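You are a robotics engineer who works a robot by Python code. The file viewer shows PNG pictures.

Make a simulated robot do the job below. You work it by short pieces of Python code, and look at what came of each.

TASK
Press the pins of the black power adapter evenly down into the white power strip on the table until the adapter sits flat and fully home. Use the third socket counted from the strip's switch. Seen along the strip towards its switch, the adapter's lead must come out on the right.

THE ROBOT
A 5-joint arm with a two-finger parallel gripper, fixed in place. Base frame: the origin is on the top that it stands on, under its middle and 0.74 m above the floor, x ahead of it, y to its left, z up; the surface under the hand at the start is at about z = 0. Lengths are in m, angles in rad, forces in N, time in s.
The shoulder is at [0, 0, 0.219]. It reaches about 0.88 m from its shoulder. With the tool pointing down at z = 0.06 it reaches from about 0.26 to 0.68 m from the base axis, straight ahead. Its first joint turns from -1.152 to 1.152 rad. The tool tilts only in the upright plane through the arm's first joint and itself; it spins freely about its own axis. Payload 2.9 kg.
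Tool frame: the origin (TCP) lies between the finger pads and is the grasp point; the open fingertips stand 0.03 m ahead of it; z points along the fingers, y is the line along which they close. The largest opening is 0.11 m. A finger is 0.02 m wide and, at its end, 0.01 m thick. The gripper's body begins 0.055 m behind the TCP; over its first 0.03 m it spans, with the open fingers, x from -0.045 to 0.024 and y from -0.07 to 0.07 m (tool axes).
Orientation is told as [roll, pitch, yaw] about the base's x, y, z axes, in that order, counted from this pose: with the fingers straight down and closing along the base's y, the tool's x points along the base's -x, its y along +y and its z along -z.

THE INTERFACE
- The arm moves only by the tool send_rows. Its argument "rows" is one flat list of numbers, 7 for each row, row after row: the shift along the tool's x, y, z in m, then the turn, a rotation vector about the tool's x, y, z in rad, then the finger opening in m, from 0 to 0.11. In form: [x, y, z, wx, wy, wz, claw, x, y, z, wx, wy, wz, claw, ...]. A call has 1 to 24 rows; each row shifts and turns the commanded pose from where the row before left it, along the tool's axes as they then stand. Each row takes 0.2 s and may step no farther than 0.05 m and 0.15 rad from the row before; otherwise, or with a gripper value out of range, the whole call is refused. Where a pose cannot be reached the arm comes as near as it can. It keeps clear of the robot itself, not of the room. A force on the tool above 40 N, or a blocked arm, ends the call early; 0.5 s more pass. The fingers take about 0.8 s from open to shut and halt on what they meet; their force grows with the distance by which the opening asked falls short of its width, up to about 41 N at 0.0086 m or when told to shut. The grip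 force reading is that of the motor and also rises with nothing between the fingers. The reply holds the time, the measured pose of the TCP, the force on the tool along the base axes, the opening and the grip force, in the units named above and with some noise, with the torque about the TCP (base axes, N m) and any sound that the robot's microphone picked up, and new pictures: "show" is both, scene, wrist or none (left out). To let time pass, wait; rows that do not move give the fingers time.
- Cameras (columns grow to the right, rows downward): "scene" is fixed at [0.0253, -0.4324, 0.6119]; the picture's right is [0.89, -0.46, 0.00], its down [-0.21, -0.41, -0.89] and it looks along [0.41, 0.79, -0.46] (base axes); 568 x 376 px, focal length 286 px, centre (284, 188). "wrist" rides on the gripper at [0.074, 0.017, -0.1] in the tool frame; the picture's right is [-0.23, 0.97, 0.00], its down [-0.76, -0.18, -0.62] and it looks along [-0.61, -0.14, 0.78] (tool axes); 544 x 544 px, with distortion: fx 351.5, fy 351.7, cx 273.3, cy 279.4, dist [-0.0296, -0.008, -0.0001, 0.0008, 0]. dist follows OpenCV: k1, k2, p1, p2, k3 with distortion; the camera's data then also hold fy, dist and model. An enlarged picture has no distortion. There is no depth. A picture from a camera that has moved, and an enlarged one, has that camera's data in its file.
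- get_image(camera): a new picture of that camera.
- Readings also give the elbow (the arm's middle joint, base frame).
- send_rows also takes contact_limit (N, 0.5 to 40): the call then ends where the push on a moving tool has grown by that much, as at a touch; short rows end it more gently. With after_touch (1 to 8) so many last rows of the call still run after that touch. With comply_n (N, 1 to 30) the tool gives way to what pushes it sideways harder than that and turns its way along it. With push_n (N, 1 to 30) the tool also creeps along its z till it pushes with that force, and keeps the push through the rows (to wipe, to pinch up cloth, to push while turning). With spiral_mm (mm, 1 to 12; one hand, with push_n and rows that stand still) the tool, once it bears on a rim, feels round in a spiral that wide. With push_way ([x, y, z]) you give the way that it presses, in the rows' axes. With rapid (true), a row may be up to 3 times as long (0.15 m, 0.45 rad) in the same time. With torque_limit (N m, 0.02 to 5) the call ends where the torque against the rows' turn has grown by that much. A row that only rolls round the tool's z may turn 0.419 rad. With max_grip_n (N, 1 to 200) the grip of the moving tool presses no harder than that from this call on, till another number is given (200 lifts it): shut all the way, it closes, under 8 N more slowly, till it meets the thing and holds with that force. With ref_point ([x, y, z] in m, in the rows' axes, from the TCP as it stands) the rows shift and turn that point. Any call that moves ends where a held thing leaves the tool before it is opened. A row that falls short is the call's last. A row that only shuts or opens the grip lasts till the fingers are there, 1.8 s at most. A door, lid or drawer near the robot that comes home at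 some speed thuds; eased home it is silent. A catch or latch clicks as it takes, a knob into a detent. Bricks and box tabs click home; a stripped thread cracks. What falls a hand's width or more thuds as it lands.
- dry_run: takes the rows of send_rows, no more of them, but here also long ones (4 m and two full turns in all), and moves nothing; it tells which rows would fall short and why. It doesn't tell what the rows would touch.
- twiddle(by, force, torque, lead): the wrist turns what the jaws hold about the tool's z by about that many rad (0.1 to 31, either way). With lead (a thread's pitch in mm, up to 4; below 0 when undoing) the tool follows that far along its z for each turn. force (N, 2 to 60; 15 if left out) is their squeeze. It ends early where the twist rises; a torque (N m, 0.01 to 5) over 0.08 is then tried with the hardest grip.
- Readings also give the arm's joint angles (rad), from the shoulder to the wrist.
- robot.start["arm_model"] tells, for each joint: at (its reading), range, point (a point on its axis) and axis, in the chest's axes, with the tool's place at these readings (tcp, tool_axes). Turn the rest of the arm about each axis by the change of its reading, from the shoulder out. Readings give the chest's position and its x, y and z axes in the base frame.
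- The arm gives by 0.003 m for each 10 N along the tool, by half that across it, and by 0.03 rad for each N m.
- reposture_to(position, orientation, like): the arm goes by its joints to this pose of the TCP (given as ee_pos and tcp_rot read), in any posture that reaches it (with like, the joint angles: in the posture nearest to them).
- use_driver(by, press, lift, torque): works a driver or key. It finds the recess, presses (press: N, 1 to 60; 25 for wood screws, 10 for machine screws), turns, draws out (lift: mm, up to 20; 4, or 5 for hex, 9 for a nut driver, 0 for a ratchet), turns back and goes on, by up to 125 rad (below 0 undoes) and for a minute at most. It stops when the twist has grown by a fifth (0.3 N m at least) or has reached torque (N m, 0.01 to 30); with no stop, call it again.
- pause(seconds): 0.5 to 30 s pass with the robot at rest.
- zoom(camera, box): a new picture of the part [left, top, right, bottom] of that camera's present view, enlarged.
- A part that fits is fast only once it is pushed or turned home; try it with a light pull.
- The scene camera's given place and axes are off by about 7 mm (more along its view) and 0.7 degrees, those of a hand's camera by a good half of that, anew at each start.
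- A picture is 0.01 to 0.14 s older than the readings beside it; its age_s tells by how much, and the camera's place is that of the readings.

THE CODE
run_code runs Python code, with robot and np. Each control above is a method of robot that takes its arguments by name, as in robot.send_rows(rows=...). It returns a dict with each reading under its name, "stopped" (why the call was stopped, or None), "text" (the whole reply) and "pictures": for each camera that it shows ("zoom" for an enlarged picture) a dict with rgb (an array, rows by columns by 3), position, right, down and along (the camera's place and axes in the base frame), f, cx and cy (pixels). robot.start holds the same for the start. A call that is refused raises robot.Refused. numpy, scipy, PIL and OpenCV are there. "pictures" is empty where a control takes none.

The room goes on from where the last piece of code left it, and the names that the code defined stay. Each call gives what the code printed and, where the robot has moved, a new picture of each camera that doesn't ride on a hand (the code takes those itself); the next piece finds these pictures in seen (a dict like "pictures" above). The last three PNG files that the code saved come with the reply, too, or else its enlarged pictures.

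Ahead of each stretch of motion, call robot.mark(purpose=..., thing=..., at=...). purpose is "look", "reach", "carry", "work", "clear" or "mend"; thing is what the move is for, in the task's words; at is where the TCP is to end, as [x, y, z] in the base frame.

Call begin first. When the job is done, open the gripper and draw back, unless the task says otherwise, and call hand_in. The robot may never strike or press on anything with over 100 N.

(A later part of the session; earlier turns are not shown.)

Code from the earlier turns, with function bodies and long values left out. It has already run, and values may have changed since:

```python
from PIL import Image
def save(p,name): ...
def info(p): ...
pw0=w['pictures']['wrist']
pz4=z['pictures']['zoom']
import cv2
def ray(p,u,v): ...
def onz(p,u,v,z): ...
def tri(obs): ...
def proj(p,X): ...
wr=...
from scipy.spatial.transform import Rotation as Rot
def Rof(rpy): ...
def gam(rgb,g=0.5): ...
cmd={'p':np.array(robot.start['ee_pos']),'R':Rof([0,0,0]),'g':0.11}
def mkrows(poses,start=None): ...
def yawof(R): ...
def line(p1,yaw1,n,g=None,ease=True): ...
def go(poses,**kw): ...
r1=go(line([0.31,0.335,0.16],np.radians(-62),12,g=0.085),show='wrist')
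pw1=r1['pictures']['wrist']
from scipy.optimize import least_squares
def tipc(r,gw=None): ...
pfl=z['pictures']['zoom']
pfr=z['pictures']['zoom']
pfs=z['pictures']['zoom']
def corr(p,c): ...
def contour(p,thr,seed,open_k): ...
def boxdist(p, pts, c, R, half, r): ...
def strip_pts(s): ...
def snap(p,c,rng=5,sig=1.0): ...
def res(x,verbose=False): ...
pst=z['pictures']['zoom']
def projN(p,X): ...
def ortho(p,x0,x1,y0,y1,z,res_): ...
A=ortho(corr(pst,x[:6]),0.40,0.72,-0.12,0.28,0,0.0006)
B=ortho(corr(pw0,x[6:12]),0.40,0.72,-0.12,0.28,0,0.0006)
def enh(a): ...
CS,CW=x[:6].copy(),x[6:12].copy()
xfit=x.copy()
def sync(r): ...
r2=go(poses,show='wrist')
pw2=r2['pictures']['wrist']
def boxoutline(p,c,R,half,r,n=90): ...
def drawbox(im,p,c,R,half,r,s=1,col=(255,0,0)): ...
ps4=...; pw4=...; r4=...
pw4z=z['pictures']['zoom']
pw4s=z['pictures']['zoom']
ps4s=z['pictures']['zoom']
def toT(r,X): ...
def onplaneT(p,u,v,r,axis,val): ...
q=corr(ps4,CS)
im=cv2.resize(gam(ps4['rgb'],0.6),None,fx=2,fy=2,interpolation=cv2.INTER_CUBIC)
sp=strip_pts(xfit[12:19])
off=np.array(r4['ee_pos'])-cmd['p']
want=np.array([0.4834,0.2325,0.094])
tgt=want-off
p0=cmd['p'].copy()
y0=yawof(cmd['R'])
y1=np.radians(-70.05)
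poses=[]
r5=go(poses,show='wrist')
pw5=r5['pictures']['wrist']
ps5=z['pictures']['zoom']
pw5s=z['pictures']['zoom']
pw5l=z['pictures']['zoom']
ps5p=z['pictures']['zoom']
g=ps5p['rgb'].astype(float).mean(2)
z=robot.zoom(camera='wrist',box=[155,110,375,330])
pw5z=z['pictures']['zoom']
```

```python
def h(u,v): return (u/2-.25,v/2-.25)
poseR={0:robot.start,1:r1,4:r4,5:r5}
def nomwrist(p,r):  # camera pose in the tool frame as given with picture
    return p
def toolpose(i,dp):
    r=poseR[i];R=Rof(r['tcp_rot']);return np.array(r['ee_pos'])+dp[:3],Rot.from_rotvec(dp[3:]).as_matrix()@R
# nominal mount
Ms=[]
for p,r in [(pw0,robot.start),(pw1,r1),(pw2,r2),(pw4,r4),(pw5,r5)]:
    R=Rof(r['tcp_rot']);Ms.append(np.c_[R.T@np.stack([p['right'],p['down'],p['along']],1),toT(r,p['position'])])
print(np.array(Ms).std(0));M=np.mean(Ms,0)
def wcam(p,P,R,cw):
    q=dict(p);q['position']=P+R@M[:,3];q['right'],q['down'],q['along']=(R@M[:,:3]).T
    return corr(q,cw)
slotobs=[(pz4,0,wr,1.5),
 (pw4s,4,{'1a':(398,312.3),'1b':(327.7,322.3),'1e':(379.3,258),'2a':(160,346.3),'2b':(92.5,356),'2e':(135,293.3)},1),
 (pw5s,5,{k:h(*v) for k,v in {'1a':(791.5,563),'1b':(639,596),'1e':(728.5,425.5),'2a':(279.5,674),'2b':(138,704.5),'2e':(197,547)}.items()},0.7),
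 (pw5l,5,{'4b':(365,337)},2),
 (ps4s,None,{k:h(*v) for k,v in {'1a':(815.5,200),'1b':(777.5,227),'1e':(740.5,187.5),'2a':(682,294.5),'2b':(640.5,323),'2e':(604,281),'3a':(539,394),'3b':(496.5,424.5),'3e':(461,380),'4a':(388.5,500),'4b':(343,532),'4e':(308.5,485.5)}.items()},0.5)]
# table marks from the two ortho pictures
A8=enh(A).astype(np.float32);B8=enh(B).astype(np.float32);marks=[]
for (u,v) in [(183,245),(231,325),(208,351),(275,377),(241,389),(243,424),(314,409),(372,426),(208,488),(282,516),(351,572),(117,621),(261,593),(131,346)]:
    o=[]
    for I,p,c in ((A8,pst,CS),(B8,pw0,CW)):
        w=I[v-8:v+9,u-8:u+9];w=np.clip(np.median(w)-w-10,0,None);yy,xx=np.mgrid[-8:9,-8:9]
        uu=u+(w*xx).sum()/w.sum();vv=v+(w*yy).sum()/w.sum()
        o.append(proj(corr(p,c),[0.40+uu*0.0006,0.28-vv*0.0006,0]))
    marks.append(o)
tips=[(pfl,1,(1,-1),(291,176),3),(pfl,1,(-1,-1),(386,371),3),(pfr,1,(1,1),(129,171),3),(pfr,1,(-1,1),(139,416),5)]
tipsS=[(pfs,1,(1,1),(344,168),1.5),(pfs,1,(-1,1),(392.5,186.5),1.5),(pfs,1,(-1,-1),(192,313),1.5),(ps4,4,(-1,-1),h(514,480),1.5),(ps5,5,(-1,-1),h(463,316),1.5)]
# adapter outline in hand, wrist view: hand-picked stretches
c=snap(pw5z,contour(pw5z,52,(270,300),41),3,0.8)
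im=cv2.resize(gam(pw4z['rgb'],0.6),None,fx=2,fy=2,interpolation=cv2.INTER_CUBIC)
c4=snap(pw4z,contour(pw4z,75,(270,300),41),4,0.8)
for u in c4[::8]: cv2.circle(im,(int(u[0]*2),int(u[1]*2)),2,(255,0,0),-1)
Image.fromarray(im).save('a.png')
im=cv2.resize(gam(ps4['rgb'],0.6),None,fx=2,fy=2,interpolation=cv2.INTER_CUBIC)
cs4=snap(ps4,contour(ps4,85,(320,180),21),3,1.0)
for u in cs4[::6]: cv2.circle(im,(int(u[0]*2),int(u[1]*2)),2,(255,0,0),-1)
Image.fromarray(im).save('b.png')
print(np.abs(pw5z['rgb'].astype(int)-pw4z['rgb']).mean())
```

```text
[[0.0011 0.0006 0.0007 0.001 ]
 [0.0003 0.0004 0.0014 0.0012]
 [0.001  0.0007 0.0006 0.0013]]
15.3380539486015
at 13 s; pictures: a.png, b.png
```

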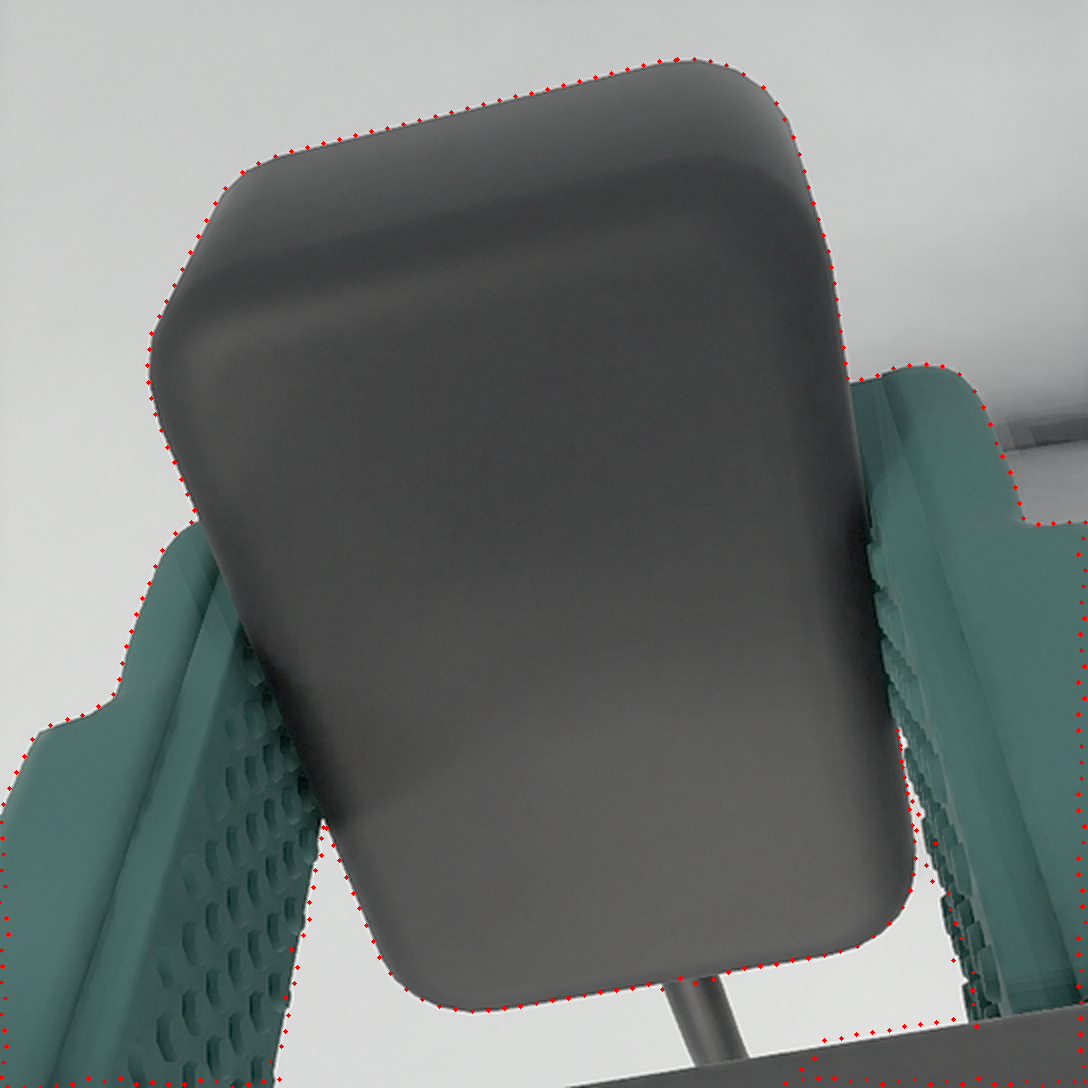

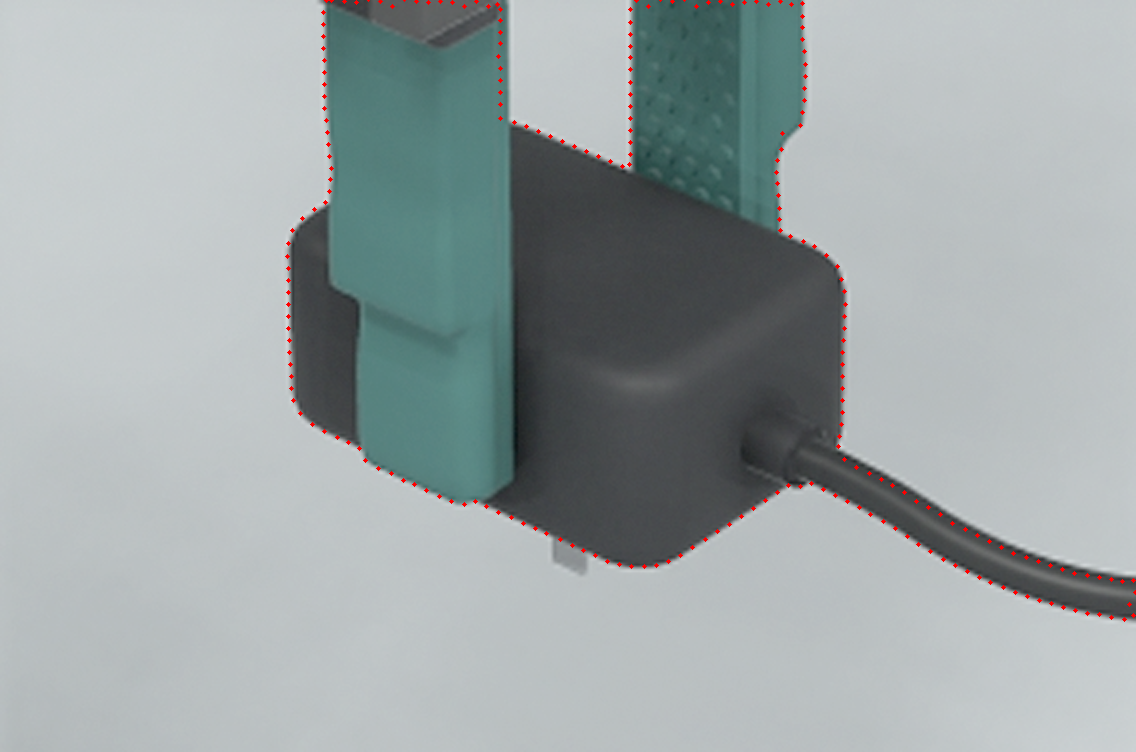

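```python
U=c4*2
k=((U[:,1]<500)&(U[:,0]<845)&(U[:,0]>140)&~((U[:,0]>800)&(U[:,1]>365)))|((U[:,1]>845)&(U[:,1]<1020)&(U[:,0]>335)&(U[:,0]<918)&~((U[:,0]>650)&(U[:,0]<730))&~((U[:,0]>780)&(U[:,1]>990)))
oW=c4[k][::12]
U=cs4*2
k=((U[:,0]<322)&(U[:,1]>210))|((U[:,0]<352)&(U[:,1]>400))|((U[:,0]>490)&(U[:,0]<545)&(U[:,1]>490))|((U[:,0]>595)&(U[:,0]<775)&(U[:,1]>480))|((U[:,0]>790)&(U[:,1]>235)&(U[:,1]<430))|((U[:,0]>520)&(U[:,0]<618)&(U[:,1]>120)&(U[:,1]<175))
oS=cs4[k][::8]
cs5=snap(ps5,contour(ps5,75,(290,140),21),3,1.0);U=cs5*2
k=((U[:,0]<322)&(U[:,1]>85))|((U[:,0]>530)&(U[:,0]<665)&(U[:,1]>325)&(U[:,1]<392)&~((U[:,0]<560)&(U[:,1]>385)))|((U[:,0]>675)&(U[:,0]<730)&(U[:,1]>125)&(U[:,1]<170))|((U[:,0]>700)&(U[:,0]<730)&(U[:,1]>200)&(U[:,1]<275))|((U[:,0]>488)&(U[:,0]<540)&(U[:,1]>30)&(U[:,1]<75))
oS5=cs5[k][::8]
idx={0:0,1:1,4:2,5:3}
def unpack(x):
    return dict(cs=x[:6],cw=x[6:12],s=x[12:19],ft=x[19:22],dp=x[22:46].reshape(4,6),ac=x[46:49],ar=x[49:52],ah=x[52:55],rr=x[55],pin=x[56:59],eb=x[59:61])
def res2(x,parts=False):
    v=unpack(x);o={}
    o['prior']=np.r_[v['cs']/[.004,.004,.007,.007,.007,.007],v['cw']/[.0025,.0025,.004,.004,.004,.004],v['ft']/[.0003,.0007,.0005],(v['dp']/[.001,.001,.001,.002,.002,.002]).ravel(),v['eb']/0.0003,v['ar']/[.004,.03,.004],v['ac'][1]/0.0003,(v['pin'][2]-0.0063)/0.0003]
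    T={i:toolpose(i,v['dp'][j]) for i,j in idx.items()}
    sp=strip_pts(v['s']);l=[]
    for p,i,d,sg in slotobs:
        q=corr(p,v['cs']) if i is None else wcam(p,*T[i],v['cw'])
        for k in d: l+=list((proj(q,sp[k])-d[k])/sg)
    o['slots']=np.array(l);l=[]
    qs=corr(pst,v['cs']);qw=wcam(pw0,*T[0],v['cw'])
    for a,b in marks: l+=list((onz(qs,*a,0)-onz(qw,*b,0))[:2]/0.0005)
    o['marks']=np.array(l);l=[]
    ft=v['ft']
    for lst,sc_ in((tips,0),(tipsS,1)):
        for p,i,k,uv,sg in lst:
            P,R=T[i];X=P+R@np.array([k[0]*(0.01+ft[0]),k[1]*(poseR[i]['gripper_width']/2+ft[1]),0.03+ft[2]])
            l+=list((proj(corr(p,v['cs']) if sc_ else wcam(p,P,R,v['cw']),X)-uv)/sg)
    o['tips']=np.array(l)
    Ra=Rot.from_rotvec(v['ar']).as_matrix()
    P,R=T[4];c=P+R@v['ac']
    o['oW']=(boxdist(wcam(pw4z,P,R,v['cw']),oW,c,R@Ra,v['ah'],v['rr'])-v['eb'][0]*.3)/0.0002
    o['oS']=(boxdist(corr(ps4,v['cs']),oS,c,R@Ra,v['ah'],v['rr'])-v['eb'][1])/0.0003
    px,pz,pw_=v['pin'];l=[]
    def pinpt(i,dx,dy): P,R=T[i];return P+R@(v['ac']+Ra@np.array([px+dx,-v['s'][5]+dy,pz]))
    q=corr(ps4,v['cs'])
    l+=list((proj(q,pinpt(4,pw_/2,-.00075))-h(552.5,562))/1)+list((proj(q,pinpt(4,-pw_/2,-.00075))-h(583,576))/1)
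    q=corr(ps5p,v['cs'])
    l+=list((proj(q,pinpt(5,pw_/2,-.00075))-h(515,372))/3)+list((proj(q,pinpt(5,-pw_/2,-.00075))-h(558,392))/3)
    o['pin']=np.array(l)
    P,R=T[5];c=P+R@v['ac']
    o['oS5']=(boxdist(corr(ps5,v['cs']),oS5,c,R@Ra,v['ah'],v['rr'])-v['eb'][1])/0.0004
    return o if parts else np.concatenate(list(o.values()))
x0=np.r_[CS,CW,xfit[12:19],0,0,0,np.zeros(24),0,0,0.021,0,0,0,0.0345,0.0236,0.017,0.007,-0.005,0.033,0.0063,0,0]
f2=least_squares(res2,x0,x_scale=0.001,loss='soft_l1',max_nfev=30);v=unpack(f2.x)
for k in v: print(k,v[k])
for k,e in res2(f2.x,True).items(): print(k,len(e),e.std().round(2),np.abs(e).max().round(2))
def rel(x):
    v=unpack(x);P,R=toolpose(5,v['dp'][3]);Ra=Rot.from_rotvec(v['ar']).as_matrix()
    pin=P+R@(v['ac']+Ra@np.array([v['pin'][0],0,v['pin'][1]]))
    ay=(R@Ra)[:,1]
    return np.r_[v['s'][:3]-pin,v['s'][3]-np.arctan2(ay[1],ay[0]),(R@Ra)[:2,2],P]
J=np.array([(rel(f2.x+1e-6*e)-rel(f2.x))/1e-6 for e in np.eye(len(x0))]).T
Cv=np.linalg.pinv(f2.jac.T@f2.jac)
print('slot-pin, dyaw, tilt, P',rel(f2.x),np.sqrt(np.diag(J@Cv@J.T)))
print(rel(f2.x)[:3]@Rof(r5['tcp_rot']))
```

```text
cs [ 0.0034  0.005   0.0096 -0.0026  0.0026 -0.0077]
cw [ 0.0007  0.0041  0.0009 -0.0014  0.0002 -0.0014]
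s [0.4857 0.2286 0.0295 0.3486 0.0434 0.0063 0.013 ]
ft [-0.0001  0.0009 -0.0001]
dp [[-0.0003 -0.0001  0.0006  0.0003  0.0002 -0.0001]
 [ 0.0005 -0.0003 -0.0004 -0.0003  0.0003 -0.0001]
 [-0.      0.0006  0.0009  0.0001  0.0012  0.0006]
 [-0.0003 -0.0001 -0.0005 -0.0005 -0.0007 -0.0006]]
ac [ 0.0015 -0.0002  0.0229]
ar [ 0.0012 -0.0024 -0.0012]
ah [0.0352 0.0242 0.0184]
rr 0.009237495411375026
pin [-0.0063  0.0318  0.006 ]
eb [ 0.0001 -0.0002]
prior 46 0.58 1.63
slots 68 0.21 0.83
marks 28 0.86 3.45
tips 18 0.62 2.12
oW 72 0.56 1.49
oS 50 0.41 1.22
pin 8 0.37 0.65
oS5 20 0.4 1.17
slot-pin, dyaw, tilt, P [ 0.0017  0.0015 -0.0116  0.0011 -0.0024 -0.0041  0.4827  0.2319  0.0958] [0.0002 0.0003 0.0003 0.0024 0.0039 0.0049 0.0006 0.0007 0.0006]
[0.0008 0.0021 0.0116]
at 13 s; pictures: none, as the robot has not moved
```

```python
V=unpack(f2.x.copy());CS,CW=V['cs'],V['cw']
p0=cmd['p'].copy();d=np.array([0.0018,0.0014,-0.008])
robot.mark(purpose='carry',thing='black power adapter',at=[0.4845,0.2333,0.0878])
r6=go([(p0+d*[.7,.7,.45],cmd['R'].copy(),0.0),(p0+d,cmd['R'].copy(),0.0)],show='wrist')
def look(tag):
    a=robot.zoom(camera='wrist',box=[325,70,515,230])['pictures']['zoom']
    b=robot.zoom(camera='wrist',box=[120,150,220,250])['pictures']['zoom']
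    c=robot.zoom(camera='scene',box=[288,214,336,246])['pictures']['zoom']
    Image.fromarray(a['rgb']).resize((1088,1088),Image.BICUBIC).save('a.png');save(b,'b.png')
    g=c['rgb'].astype(float);Image.fromarray(np.clip((g-20)/160*255,0,255).astype(np.uint8)).resize((1136,752),Image.BICUBIC).save('c.png')
    return a,b,c
pw6s,pw6l,ps6=look(6)
```

```text
time_s: 13.6
ee_pos: [0.4845, 0.2317, 0.0875]
tcp_rot: [-0.003, 0.001, -1.226]
force: [0.9, 0.3, -1.4]
wrist_torque: [-0.01, 0.01, 0.03]
gripper_width: 0.0468
grasp_force: 41.4
joint angles: [-0.447, 0.705, 0.0, 1.475, 0.0, 0.963, 1.672]
elbow: [0.2188, 0.1056, 0.4584]
joints allow a turn about the tool's z of: [1.222, -4.538]
chest position: [0.0009, -0.0016, 0.2194]
chest axes: [[1.0, 0.0, 0.0], [0.0, 1.0, 0.0], [0.0, 0.0, 1.0]]
at 14 s; pictures: scene, a.png, b.png, c.png
```

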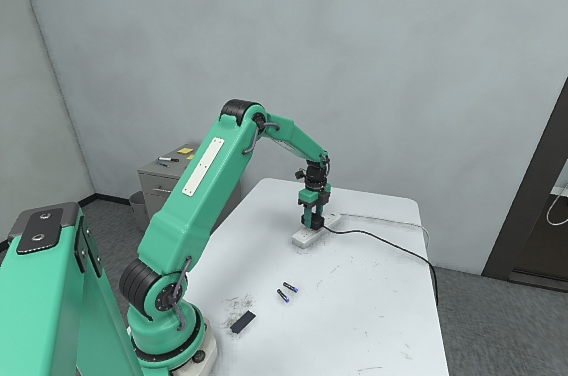

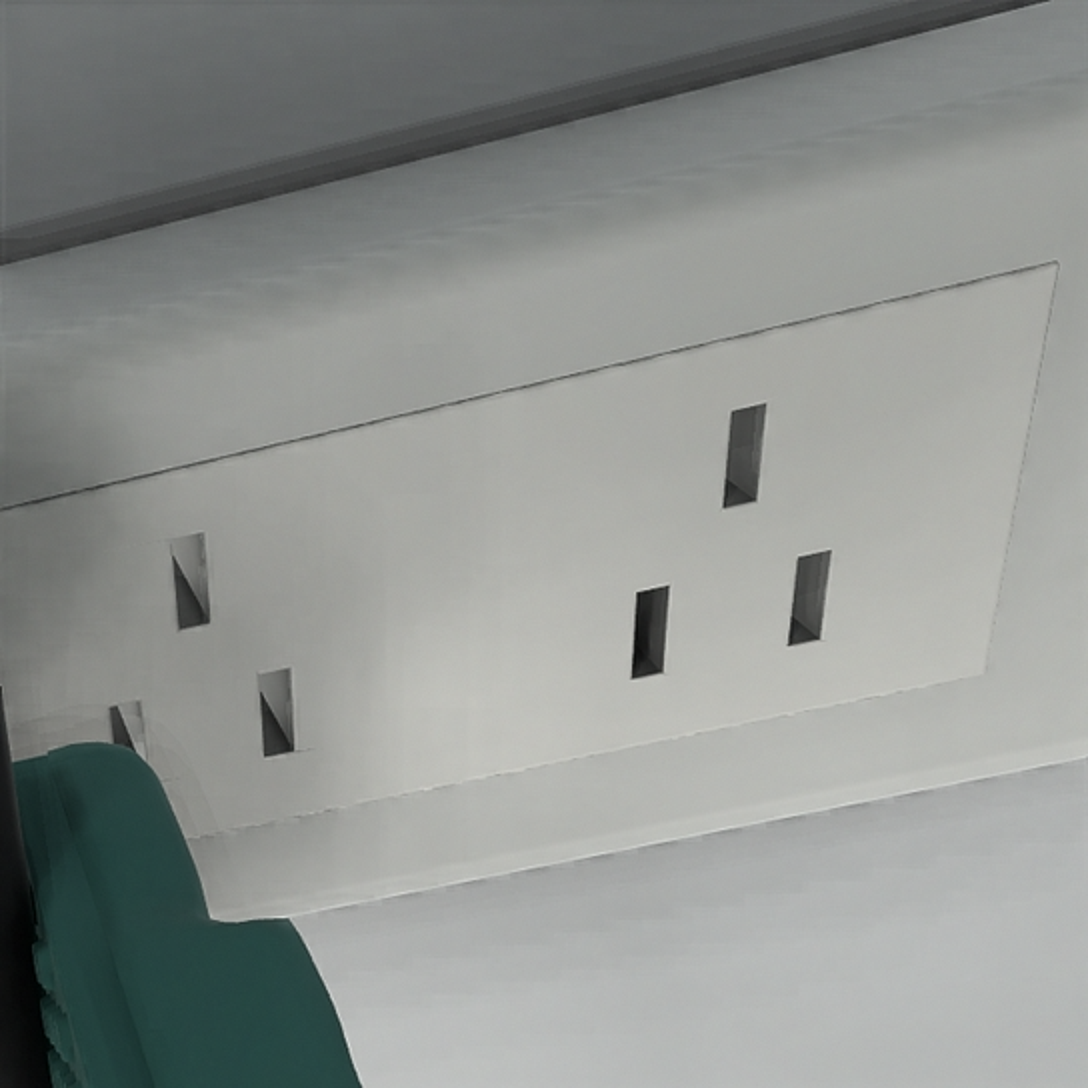

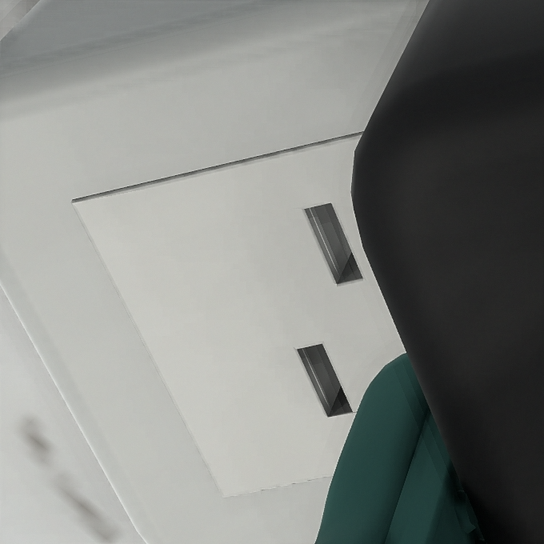

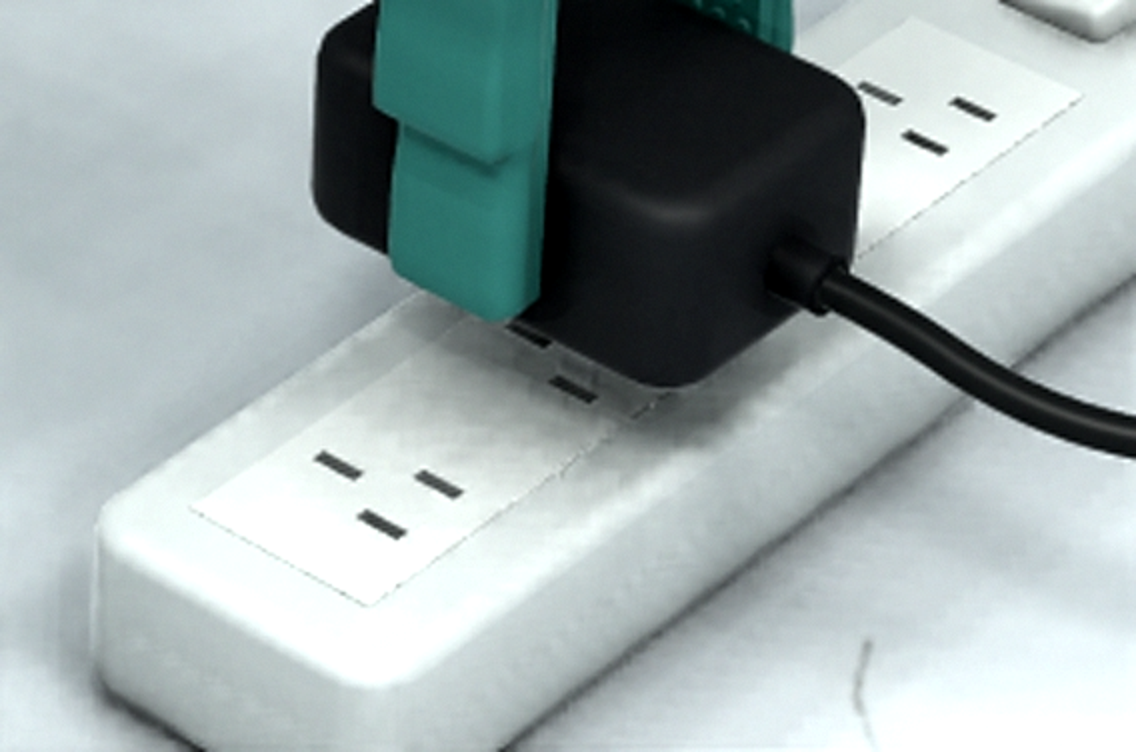

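```python
SP=strip_pts(V['s']);Ra=Rot.from_rotvec(V['ar']).as_matrix()
pinT=V['ac']+Ra@np.array([V['pin'][0],0,V['pin'][1]])
def handfit(r,obs):
    def rs(d):
        P=np.array(r['ee_pos'])+d[:3];R=Rot.from_rotvec(d[3:]).as_matrix()@Rof(r['tcp_rot']);l=list(d/[.002,.002,.002,.003,.003,.003])
        for p,dd,sg in obs:
            q=wcam(p,P,R,CW)
            for k in dd: l+=list((proj(q,SP[k])-dd[k])/sg)
        return np.array(l)
    f=least_squares(rs,np.zeros(6),x_scale=.001);d=f.x
    P=np.array(r['ee_pos'])+d[:3];R=Rot.from_rotvec(d[3:]).as_matrix()@Rof(r['tcp_rot'])
    e=V['s'][:3]-(P+R@pinT);ay=(R@Ra)[:,1]
    print('P',P,'slot-pin base',e,'tool',e@R,'dyaw',V['s'][3]-np.arctan2(ay[1],ay[0]),'tilt',(R@Ra)[:2,2],'res',np.abs(f.fun).max())
    return P,R,e
P6,R6,e6=handfit(r6,[(pw6s,{k:h(*v) for k,v in {'1a':(809.5,598),'1b':(650,632.5),'1e':(745,455.5),'2a':(276,712),'2e':(190,581)}.items()},0.7),(pw6l,{'4b':(324.5,380.5),'4e':(333.5,243.5)},1.2)])
z=robot.zoom(camera='scene',box=[304,222,322,234]); p=z['pictures']['zoom']
g=p['rgb'].astype(float).mean(2);im=np.clip((g-40)/90*255,0,255).astype(np.uint8)
im=cv2.cvtColor(cv2.resize(im[130:290,190:370],None,fx=5,fy=5,interpolation=cv2.INTER_CUBIC),cv2.COLOR_GRAY2RGB)
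for dx in(-.003,.003):
    u=(proj(corr(p,CS),P6+R6@(pinT+[dx,-0.007,0]))-[190,130]+.5)*5;cv2.circle(im,(int(u[0]),int(u[1])),3,(255,0,0),-1)
Image.fromarray(im).save('a.png')
```

```text
P [0.4849 0.2321 0.0871] slot-pin base [-0.0006  0.0012 -0.0029] tool [ 0.0013 -0.0001  0.0029] dyaw 0.0021580918080765232 tilt [-0.0033 -0.0027] res 0.5478880670877321
at 14 s; pictures: a.png
```

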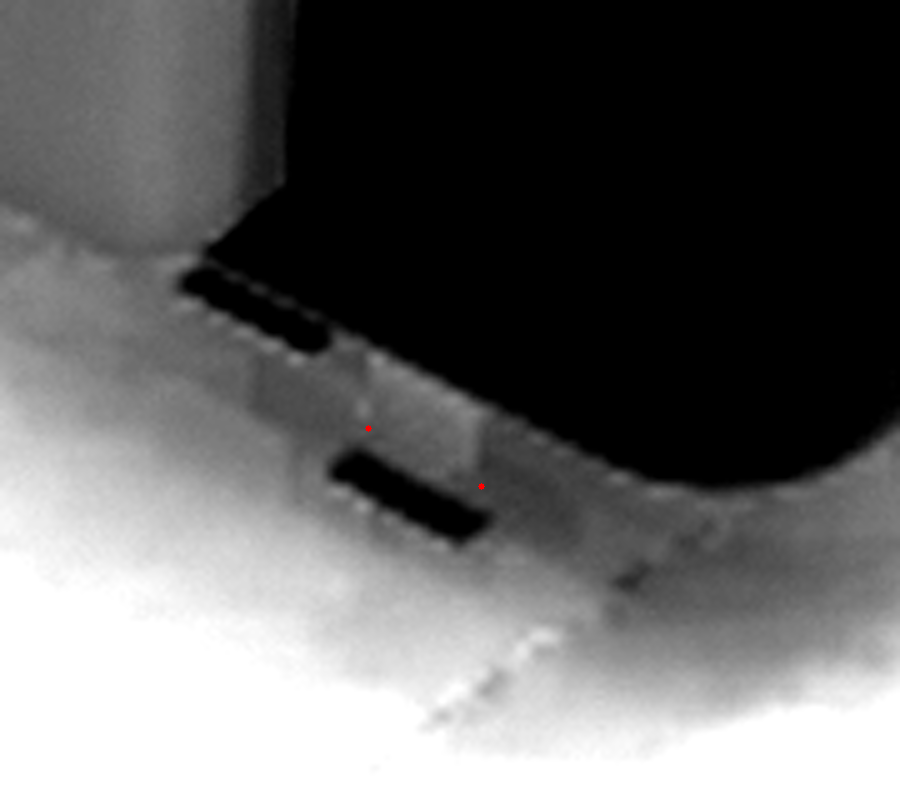

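```python
robot.mark(purpose='work',thing='black power adapter into the third socket',at=[0.4844,0.2333,0.078])
rows=[0.0012,0,0.0005,0,0,0,0, 0,0,0.001,0,0,0,0, 0,0,0.002,0,0,0,0, 0,0,0.003,0,0,0,0, 0,0,0.003,0,0,0,0]
r7=robot.send_rows(rows=rows,contact_limit=6,show='wrist');print(r7['text'])
pw7s,pw7l,ps7=look(7)
```

```text
time_s: 15.2
ee_pos: [0.4843, 0.2339, 0.0779]
tcp_rot: [-0.003, 0.001, -1.226]
force: [0.2, -0.1, -0.8]
wrist_torque: [-0.03, 0.0, 0.0]
gripper_width: 0.0468
grasp_force: 40.9
joint angles: [-0.45, 0.721, 0.0, 1.477, 0.0, 0.946, 1.676]
elbow: [0.2233, 0.1072, 0.4537]
joints allow a turn about the tool's z of: [1.222, -4.538]
chest position: [0.0009, -0.0016, 0.2194]
chest axes: [[1.0, 0.0, 0.0], [0.0, 1.0, 0.0], [0.0, 0.0, 1.0]]
at 15 s; pictures: scene, a.png, b.png, c.png
```

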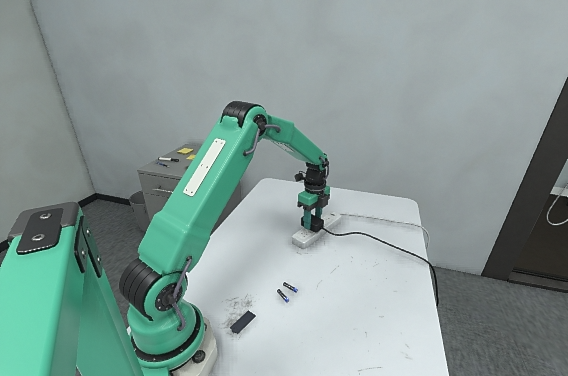

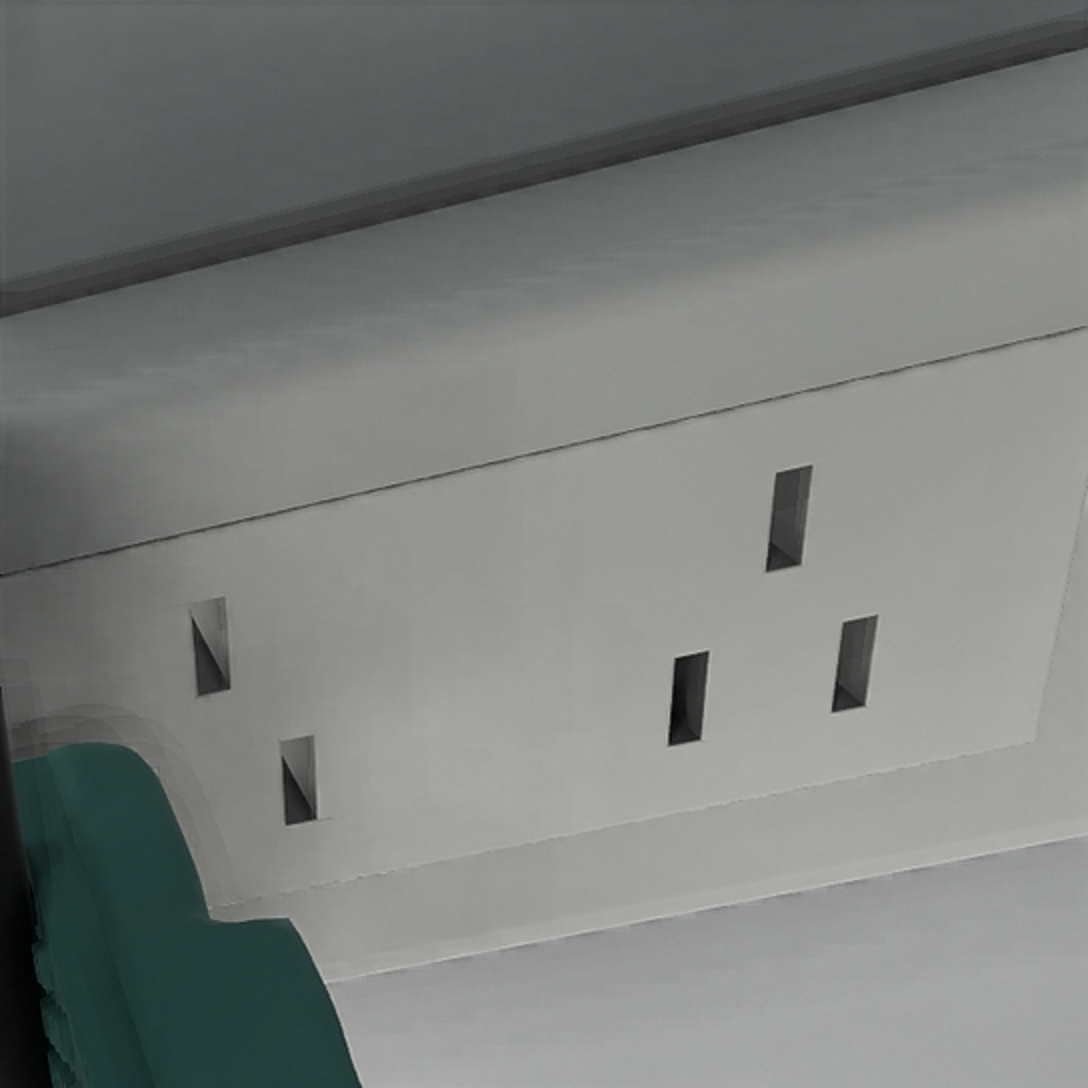

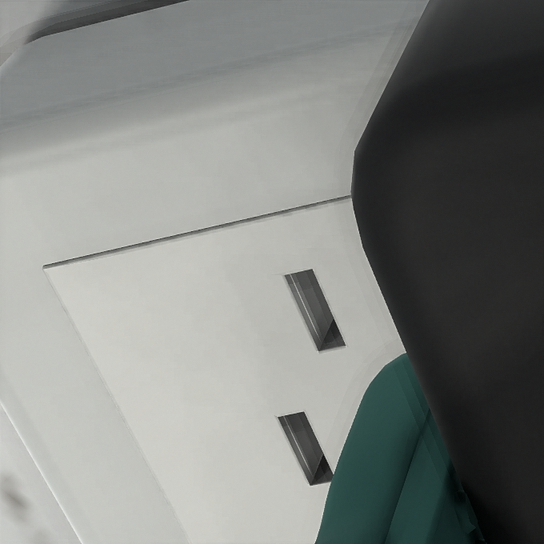

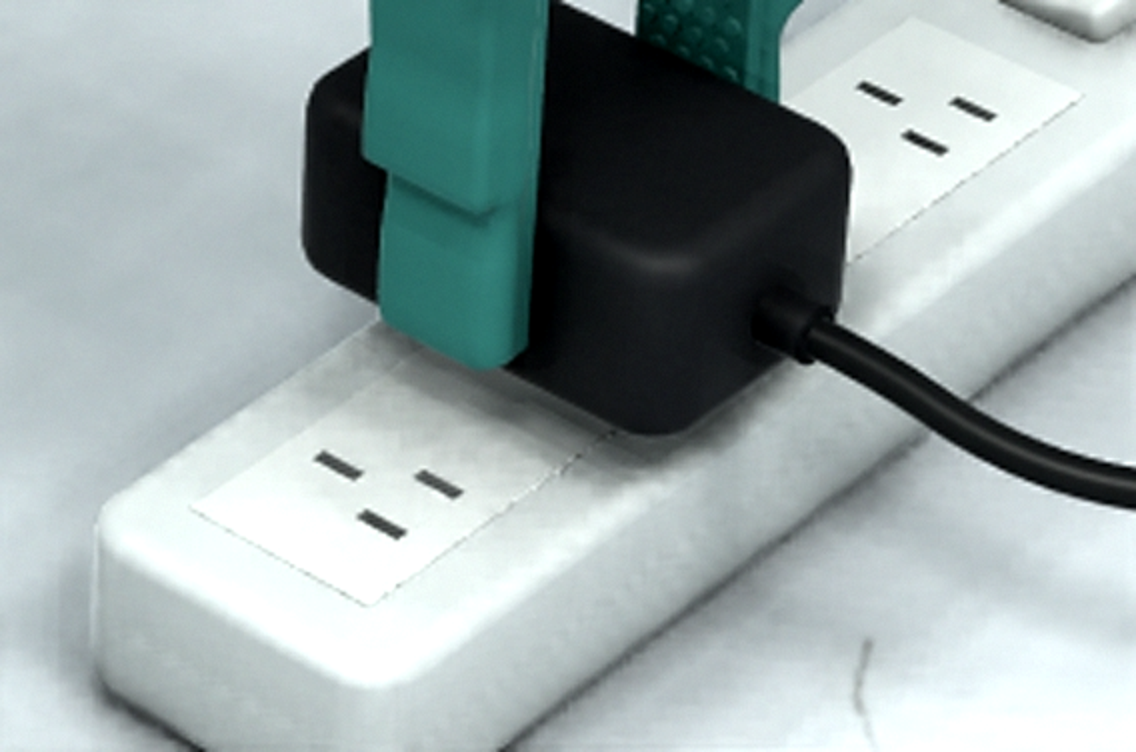

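```python
robot.mark(purpose='work',thing='black power adapter into the third socket',at=[0.4844,0.2335,0.067])
rows=[0,0,0.002,0,0,0,0]*4+[0,0,0.0015,0,0,0,0]*9
r8=robot.send_rows(rows=rows,contact_limit=28,show='wrist');print(r8['text'])
pw8s,pw8l,ps8=look(8);save(r8['pictures']['wrist'],'b.png')
```

```text
time_s: 18.0
ee_pos: [0.4862, 0.2345, 0.0684]
tcp_rot: [-0.004, 0.001, -1.226]
force: [-7.5, -4.6, 23.8]
wrist_torque: [-0.01, 0.26, 0.01]
gripper_width: 0.0468
grasp_force: 40.9
joint angles: [-0.452, 0.738, 0.0, 1.477, 0.0, 0.93, 1.677]
elbow: [0.2248, 0.1075, 0.4503]
joints allow a turn about the tool's z of: [1.222, -4.538]
chest position: [0.0009, -0.0016, 0.2194]
chest axes: [[1.0, 0.0, 0.0003], [0.0, 1.0, 0.0001], [-0.0003, -0.0001, 1.0]]
heard: snap
at 18 s; pictures: scene, a.png, c.png, b.png
```

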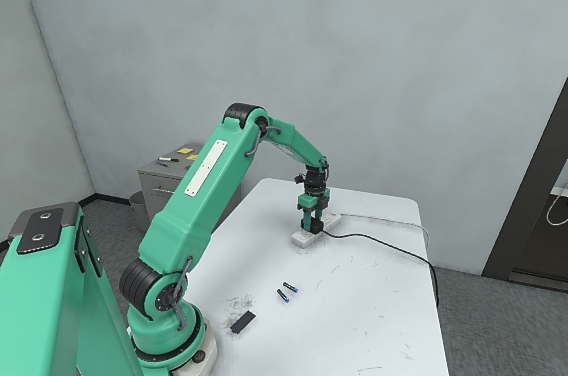

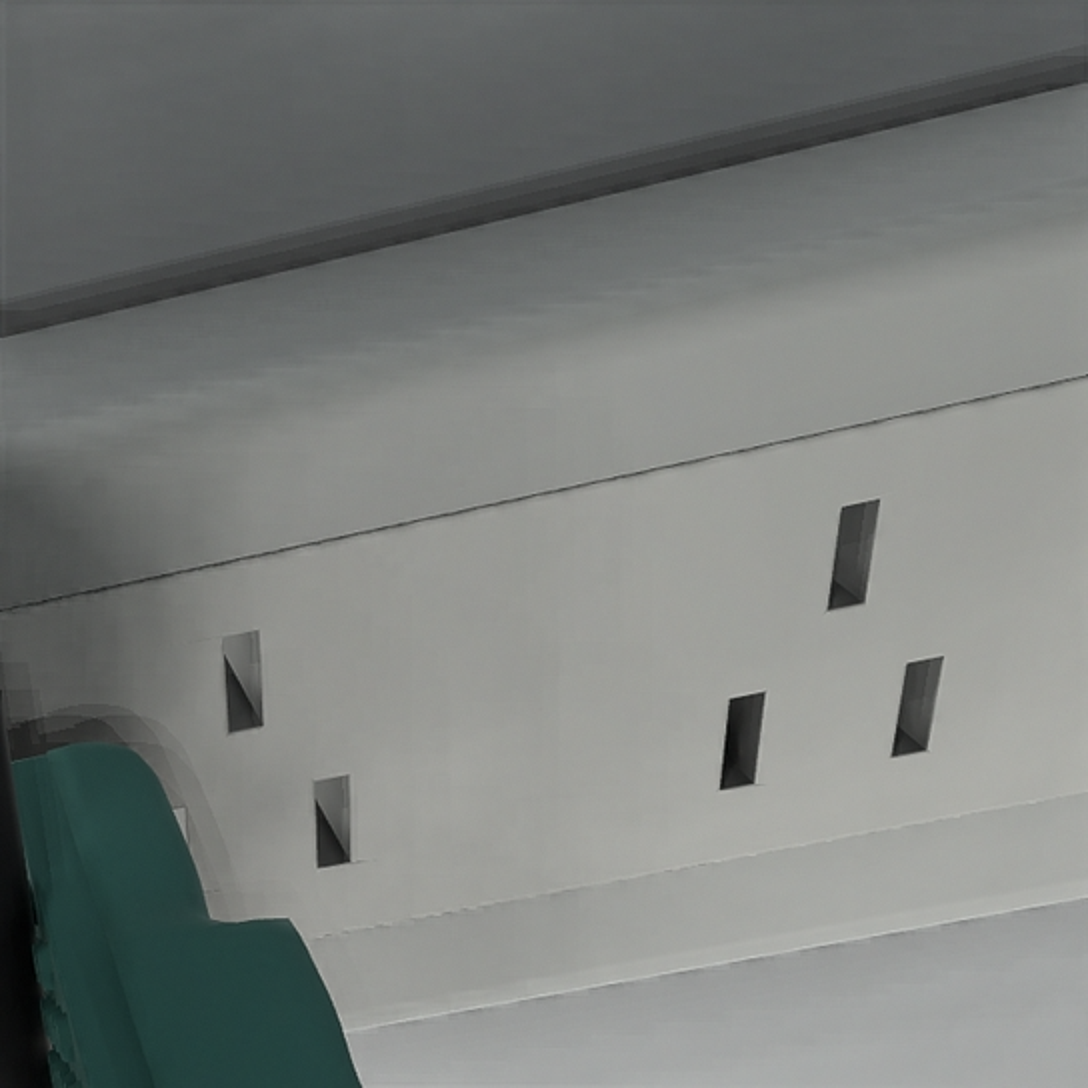

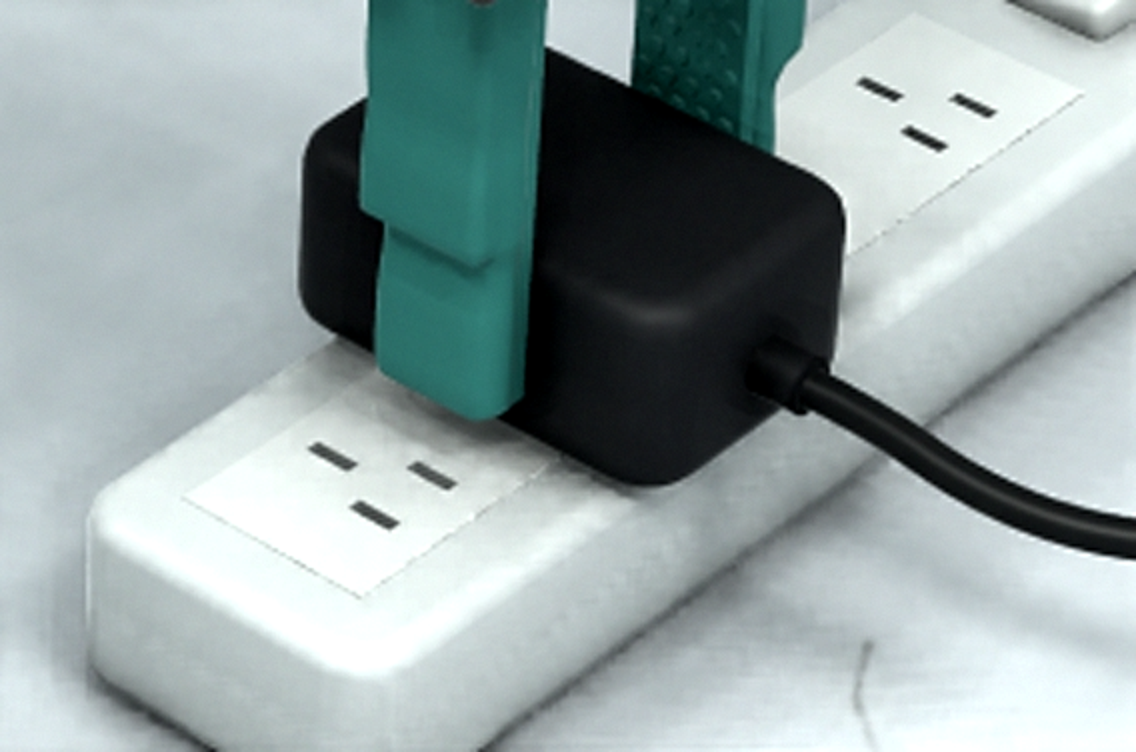

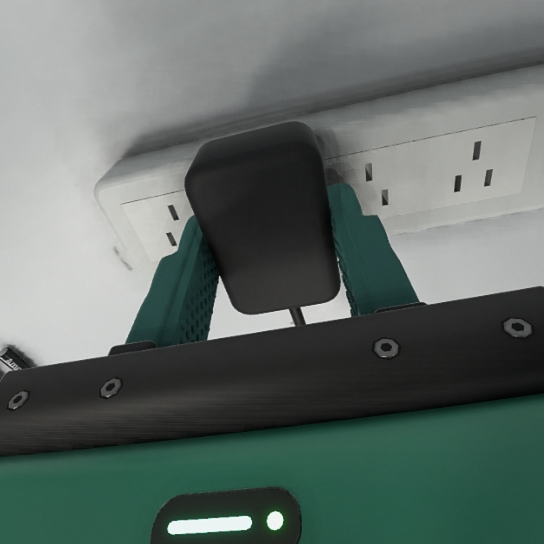

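```python
P7,R7,e7=handfit(r7,[(pw7s,{k:h(*v) for k,v in {'1a':(855,663.5),'1b':(688,698.5),'1e':(789,518.5),'2a':(298,780),'2e':(210,646.5)}.items()},0.7),(pw7l,{'4b':(307,448.5),'4e':(315,310)},1.2)])
def relfit(r,obs):
    def rs(d):
        P=np.array(r['ee_pos'])+d[:3];R=Rot.from_rotvec(d[3:]).as_matrix()@Rof(r['tcp_rot']);l=list(d/[.01,.01,.01,.003,.003,.05])
        for p,dd,sg in obs:
            q=wcam(p,P,R,CW)
            for k in dd: l+=list((proj(q,SP[k])-dd[k])/sg)
        return np.array(l)
    f=least_squares(rs,np.zeros(6),x_scale=.001);d=f.x
    P=np.array(r['ee_pos'])+d[:3];R=Rot.from_rotvec(d[3:]).as_matrix()@Rof(r['tcp_rot'])
    e=V['s'][:3]-(P+R@pinT);ay=(R@Ra)[:,1]
    print('P',P,'tool',e@R,'dyaw',V['s'][3]-np.arctan2(ay[1],ay[0]),'tilt',(R@Ra)[:2,2],'res',np.abs(f.fun).max())
    return P,R
pw8=r8['pictures']['wrist']
P8,R8=relfit(r8,[(pw8s,{k:h(*v) for k,v in {'1a':(917.5,706.5),'1b':(742.5,740.5),'1e':(853.5,555),'2a':(333,821),'2e':(243,682)}.items()},0.7),(pw8,{'4b':(170.5,238.7),'4e':(173.3,212.3)},0.7)])
# shape with separate corner and edge radii
def boxdist2(p,pts,c,R,half,r1,r2):
    o=np.array(p['position']);x=(pts[:,0]-p['cx'])/p['f'];y=(pts[:,1]-p['cy'])/p['f']
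    d=x[:,None]*p['right']+y[:,None]*p['down']+p['along'];d/=np.linalg.norm(d,axis=1)[:,None]
    ol=(o-c)@R;dl=d@R;t0=-(dl@ol);lo=t0-0.08;hi=t0+0.08
    def sd(t):
        X=np.abs(ol+dl*t[:,None]);q=X[:,:2]-(half[:2]-r1)
        a=np.linalg.norm(np.maximum(q,0),axis=1)+np.minimum(q.max(1),0)-r1
        q=np.c_[a+r2,X[:,2]-half[2]+r2]
        return np.linalg.norm(np.maximum(q,0),axis=1)+np.minimum(q.max(1),0)-r2
    for _ in range(45):
        a=lo+(hi-lo)*0.382;b=lo+(hi-lo)*0.618;m=sd(a)<sd(b);hi=np.where(m,b,hi);lo=np.where(m,lo,a)
    return sd((lo+hi)/2)
T4=toolpose(4,V['dp'][2]);T5=toolpose(5,V['dp'][3])
def rs(y):
    R_=Rot.from_rotvec(y[3:6]).as_matrix()
    return np.r_[boxdist2(wcam(pw4z,*T4,CW),oW,T4[0]+T4[1]@y[:3],T4[1]@R_,y[6:9],y[9],y[10])/.0002,boxdist2(corr(ps4,CS),oS,T4[0]+T4[1]@y[:3],T4[1]@R_,y[6:9],y[9],y[10])/.0003,boxdist2(corr(ps5,CS),oS5,T5[0]+T5[1]@y[:3],T5[1]@R_,y[6:9],y[9],y[10])/.0004]
f3=least_squares(rs,np.r_[V['ac'],V['ar'],V['ah'],.008,.005],x_scale=.001);print(f3.x,f3.fun.std(),'bottom',f3.x[2]+f3.x[8])
z=robot.zoom(camera='wrist',box=[155,110,375,330]); pw8z=z['pictures']['zoom']
im=cv2.resize(gam(pw8z['rgb'],0.6),None,fx=2,fy=2,interpolation=cv2.INTER_CUBIC)
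for u in oW: cv2.circle(im,(int(u[0]*2+.5),int(u[1]*2+.5)),2,(255,0,0),-1)
Image.fromarray(im).save('a.png')
```

```text
P [0.4847 0.234  0.0776] slot-pin base [-0.0003 -0.0007  0.0066] tool [-0.0005 -0.0005 -0.0066] dyaw 0.0022607016876877717 tilt [-0.0037 -0.0029] res 0.3931611298378763
P [0.4845 0.2326 0.0685] tool [ 0.0007  0.     -0.0157] dyaw -0.010292711568242185 tilt [-0.0031 -0.0029] res 1.1009015448362092
[ 0.0015 -0.0002  0.0229  0.0026 -0.0019  0.0008  0.035   0.0241  0.0162
  0.0091  0.0054] 0.25661316350784386 bottom 0.039055956535213855
at 18 s; pictures: a.png
```

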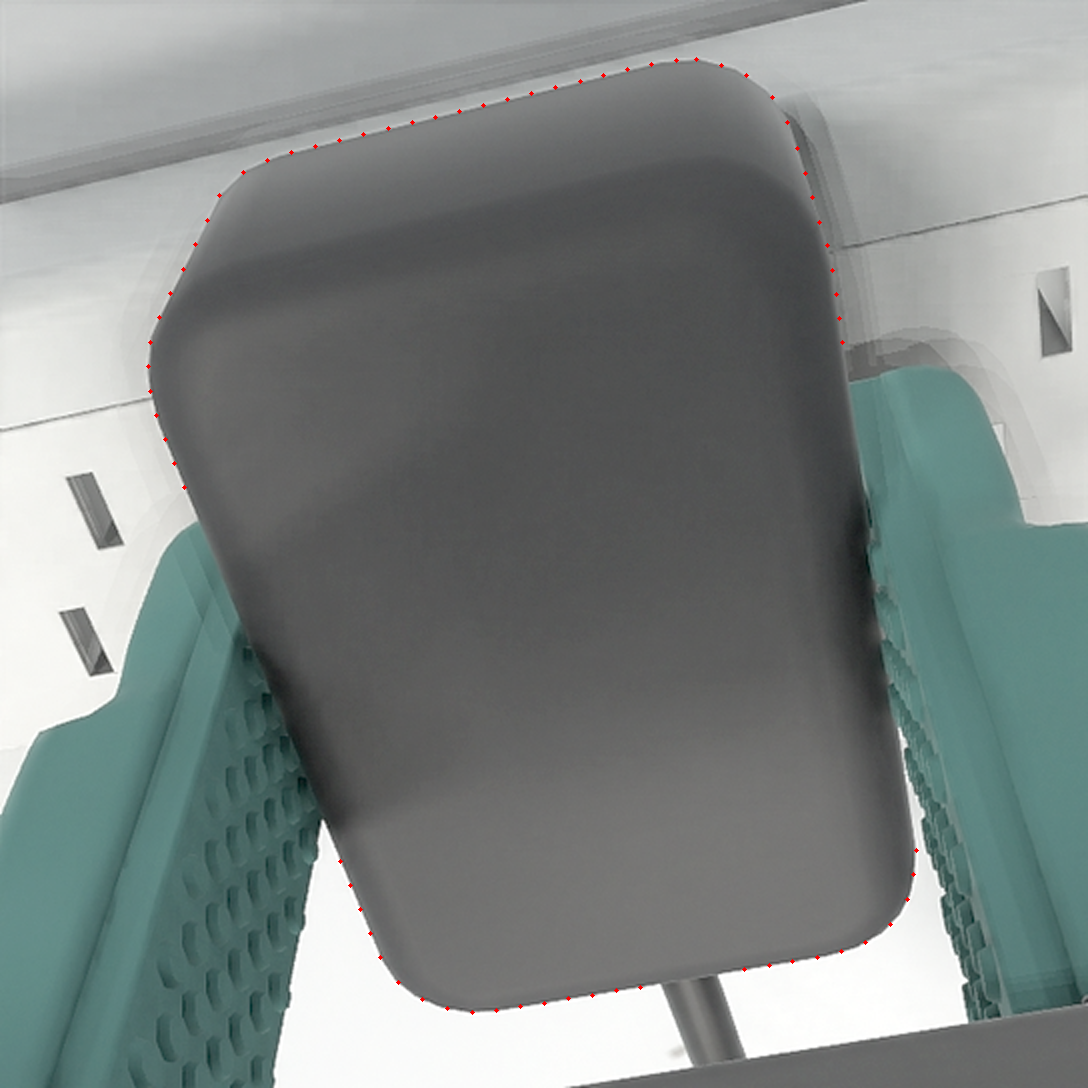

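```python
robot.mark(purpose='work',thing='black power adapter fully home',at=[0.4862,0.2345,0.068])
r9=robot.send_rows(rows=[0,-0.0004,0.0015,0,0,0,0]*2+[0,0,0,0,0,0,0]*2,show='wrist');print(r9['text'])
pw9s,pw9l,ps9=look(9)
def shift(a,b,box):
    x0,y0,x1,y1=box;A_=a['rgb'].mean(2).astype(np.float32);B_=b['rgb'].mean(2).astype(np.float32)
    m=cv2.matchTemplate(B_[y0-15:y1+15,x0-15:x1+15],A_[y0:y1,x0:x1],cv2.TM_CCOEFF_NORMED)
    j,i=np.unravel_index(m.argmax(),m.shape)
    sx=(m[j,i-1]-m[j,i+1])/(2*(m[j,i-1]-2*m[j,i]+m[j,i+1]));sy=(m[j-1,i]-m[j+1,i])/(2*(m[j-1,i]-2*m[j,i]+m[j+1,i]))
    return np.array([i-15+sx,j-15+sy])
base={'1a':(917.5,706.5),'1b':(742.5,740.5),'1e':(853.5,555),'2a':(333,821),'2e':(243,682)}
o9={}
for k,uv in base.items():
    u,v_=h(*uv);s=shift(pw8s,pw9s,(int(u)-20,int(v_)-35,int(u)+20,int(v_)+35));o9[k]=np.array([u,v_])+s;print(k,s)
pw9=r9['pictures']['wrist']
o9b={k:np.array(uv)+shift(pw8,pw9,(int(uv[0])-8,int(uv[1])-10,int(uv[0])+8,int(uv[1])+10)) for k,uv in {'4b':(170.5,238.7),'4e':(173.3,212.3)}.items()}
P9,R9=relfit(r9,[(pw9s,o9,0.7),(pw9,o9b,0.7)])
print('adapter in hand shift px',shift(pw8,pw9,(180,118,330,200)))
```

```text
time_s: 18.9
ee_pos: [0.4863, 0.2345, 0.0684]
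tcp_rot: [-0.004, 0.001, -1.226]
force: [-8.1, -2.0, 30.6]
mean force: [-8.04, -2.15, 29.92]
wrist_torque: [0.01, 0.37, -0.01]
gripper_width: 0.0468
grasp_force: 41.3
joint angles: [-0.452, 0.738, 0.0, 1.477, 0.0, 0.929, 1.676]
elbow: [0.2248, 0.1075, 0.4503]
joints allow a turn about the tool's z of: [1.222, -4.538]
chest position: [0.0008, -0.0016, 0.2194]
chest axes: [[1.0, 0.0, 0.0004], [0.0, 1.0, 0.0002], [-0.0004, -0.0002, 1.0]]
1a [-0.093  -0.0943]
1b [-0.0588 -0.0732]
1e [-0.0552 -0.0658]
2a [-0.0267 -0.0099]
2e [-0.0134  0.0048]
P [0.4845 0.2326 0.0685] tool [ 0.0007  0.     -0.0157] dyaw -0.010157400405596484 tilt [-0.003  -0.0029] res 1.1161996331305855
adapter in hand shift px [-0.0105  0.0269]
at 19 s; pictures: scene, a.png, b.png, c.png
```

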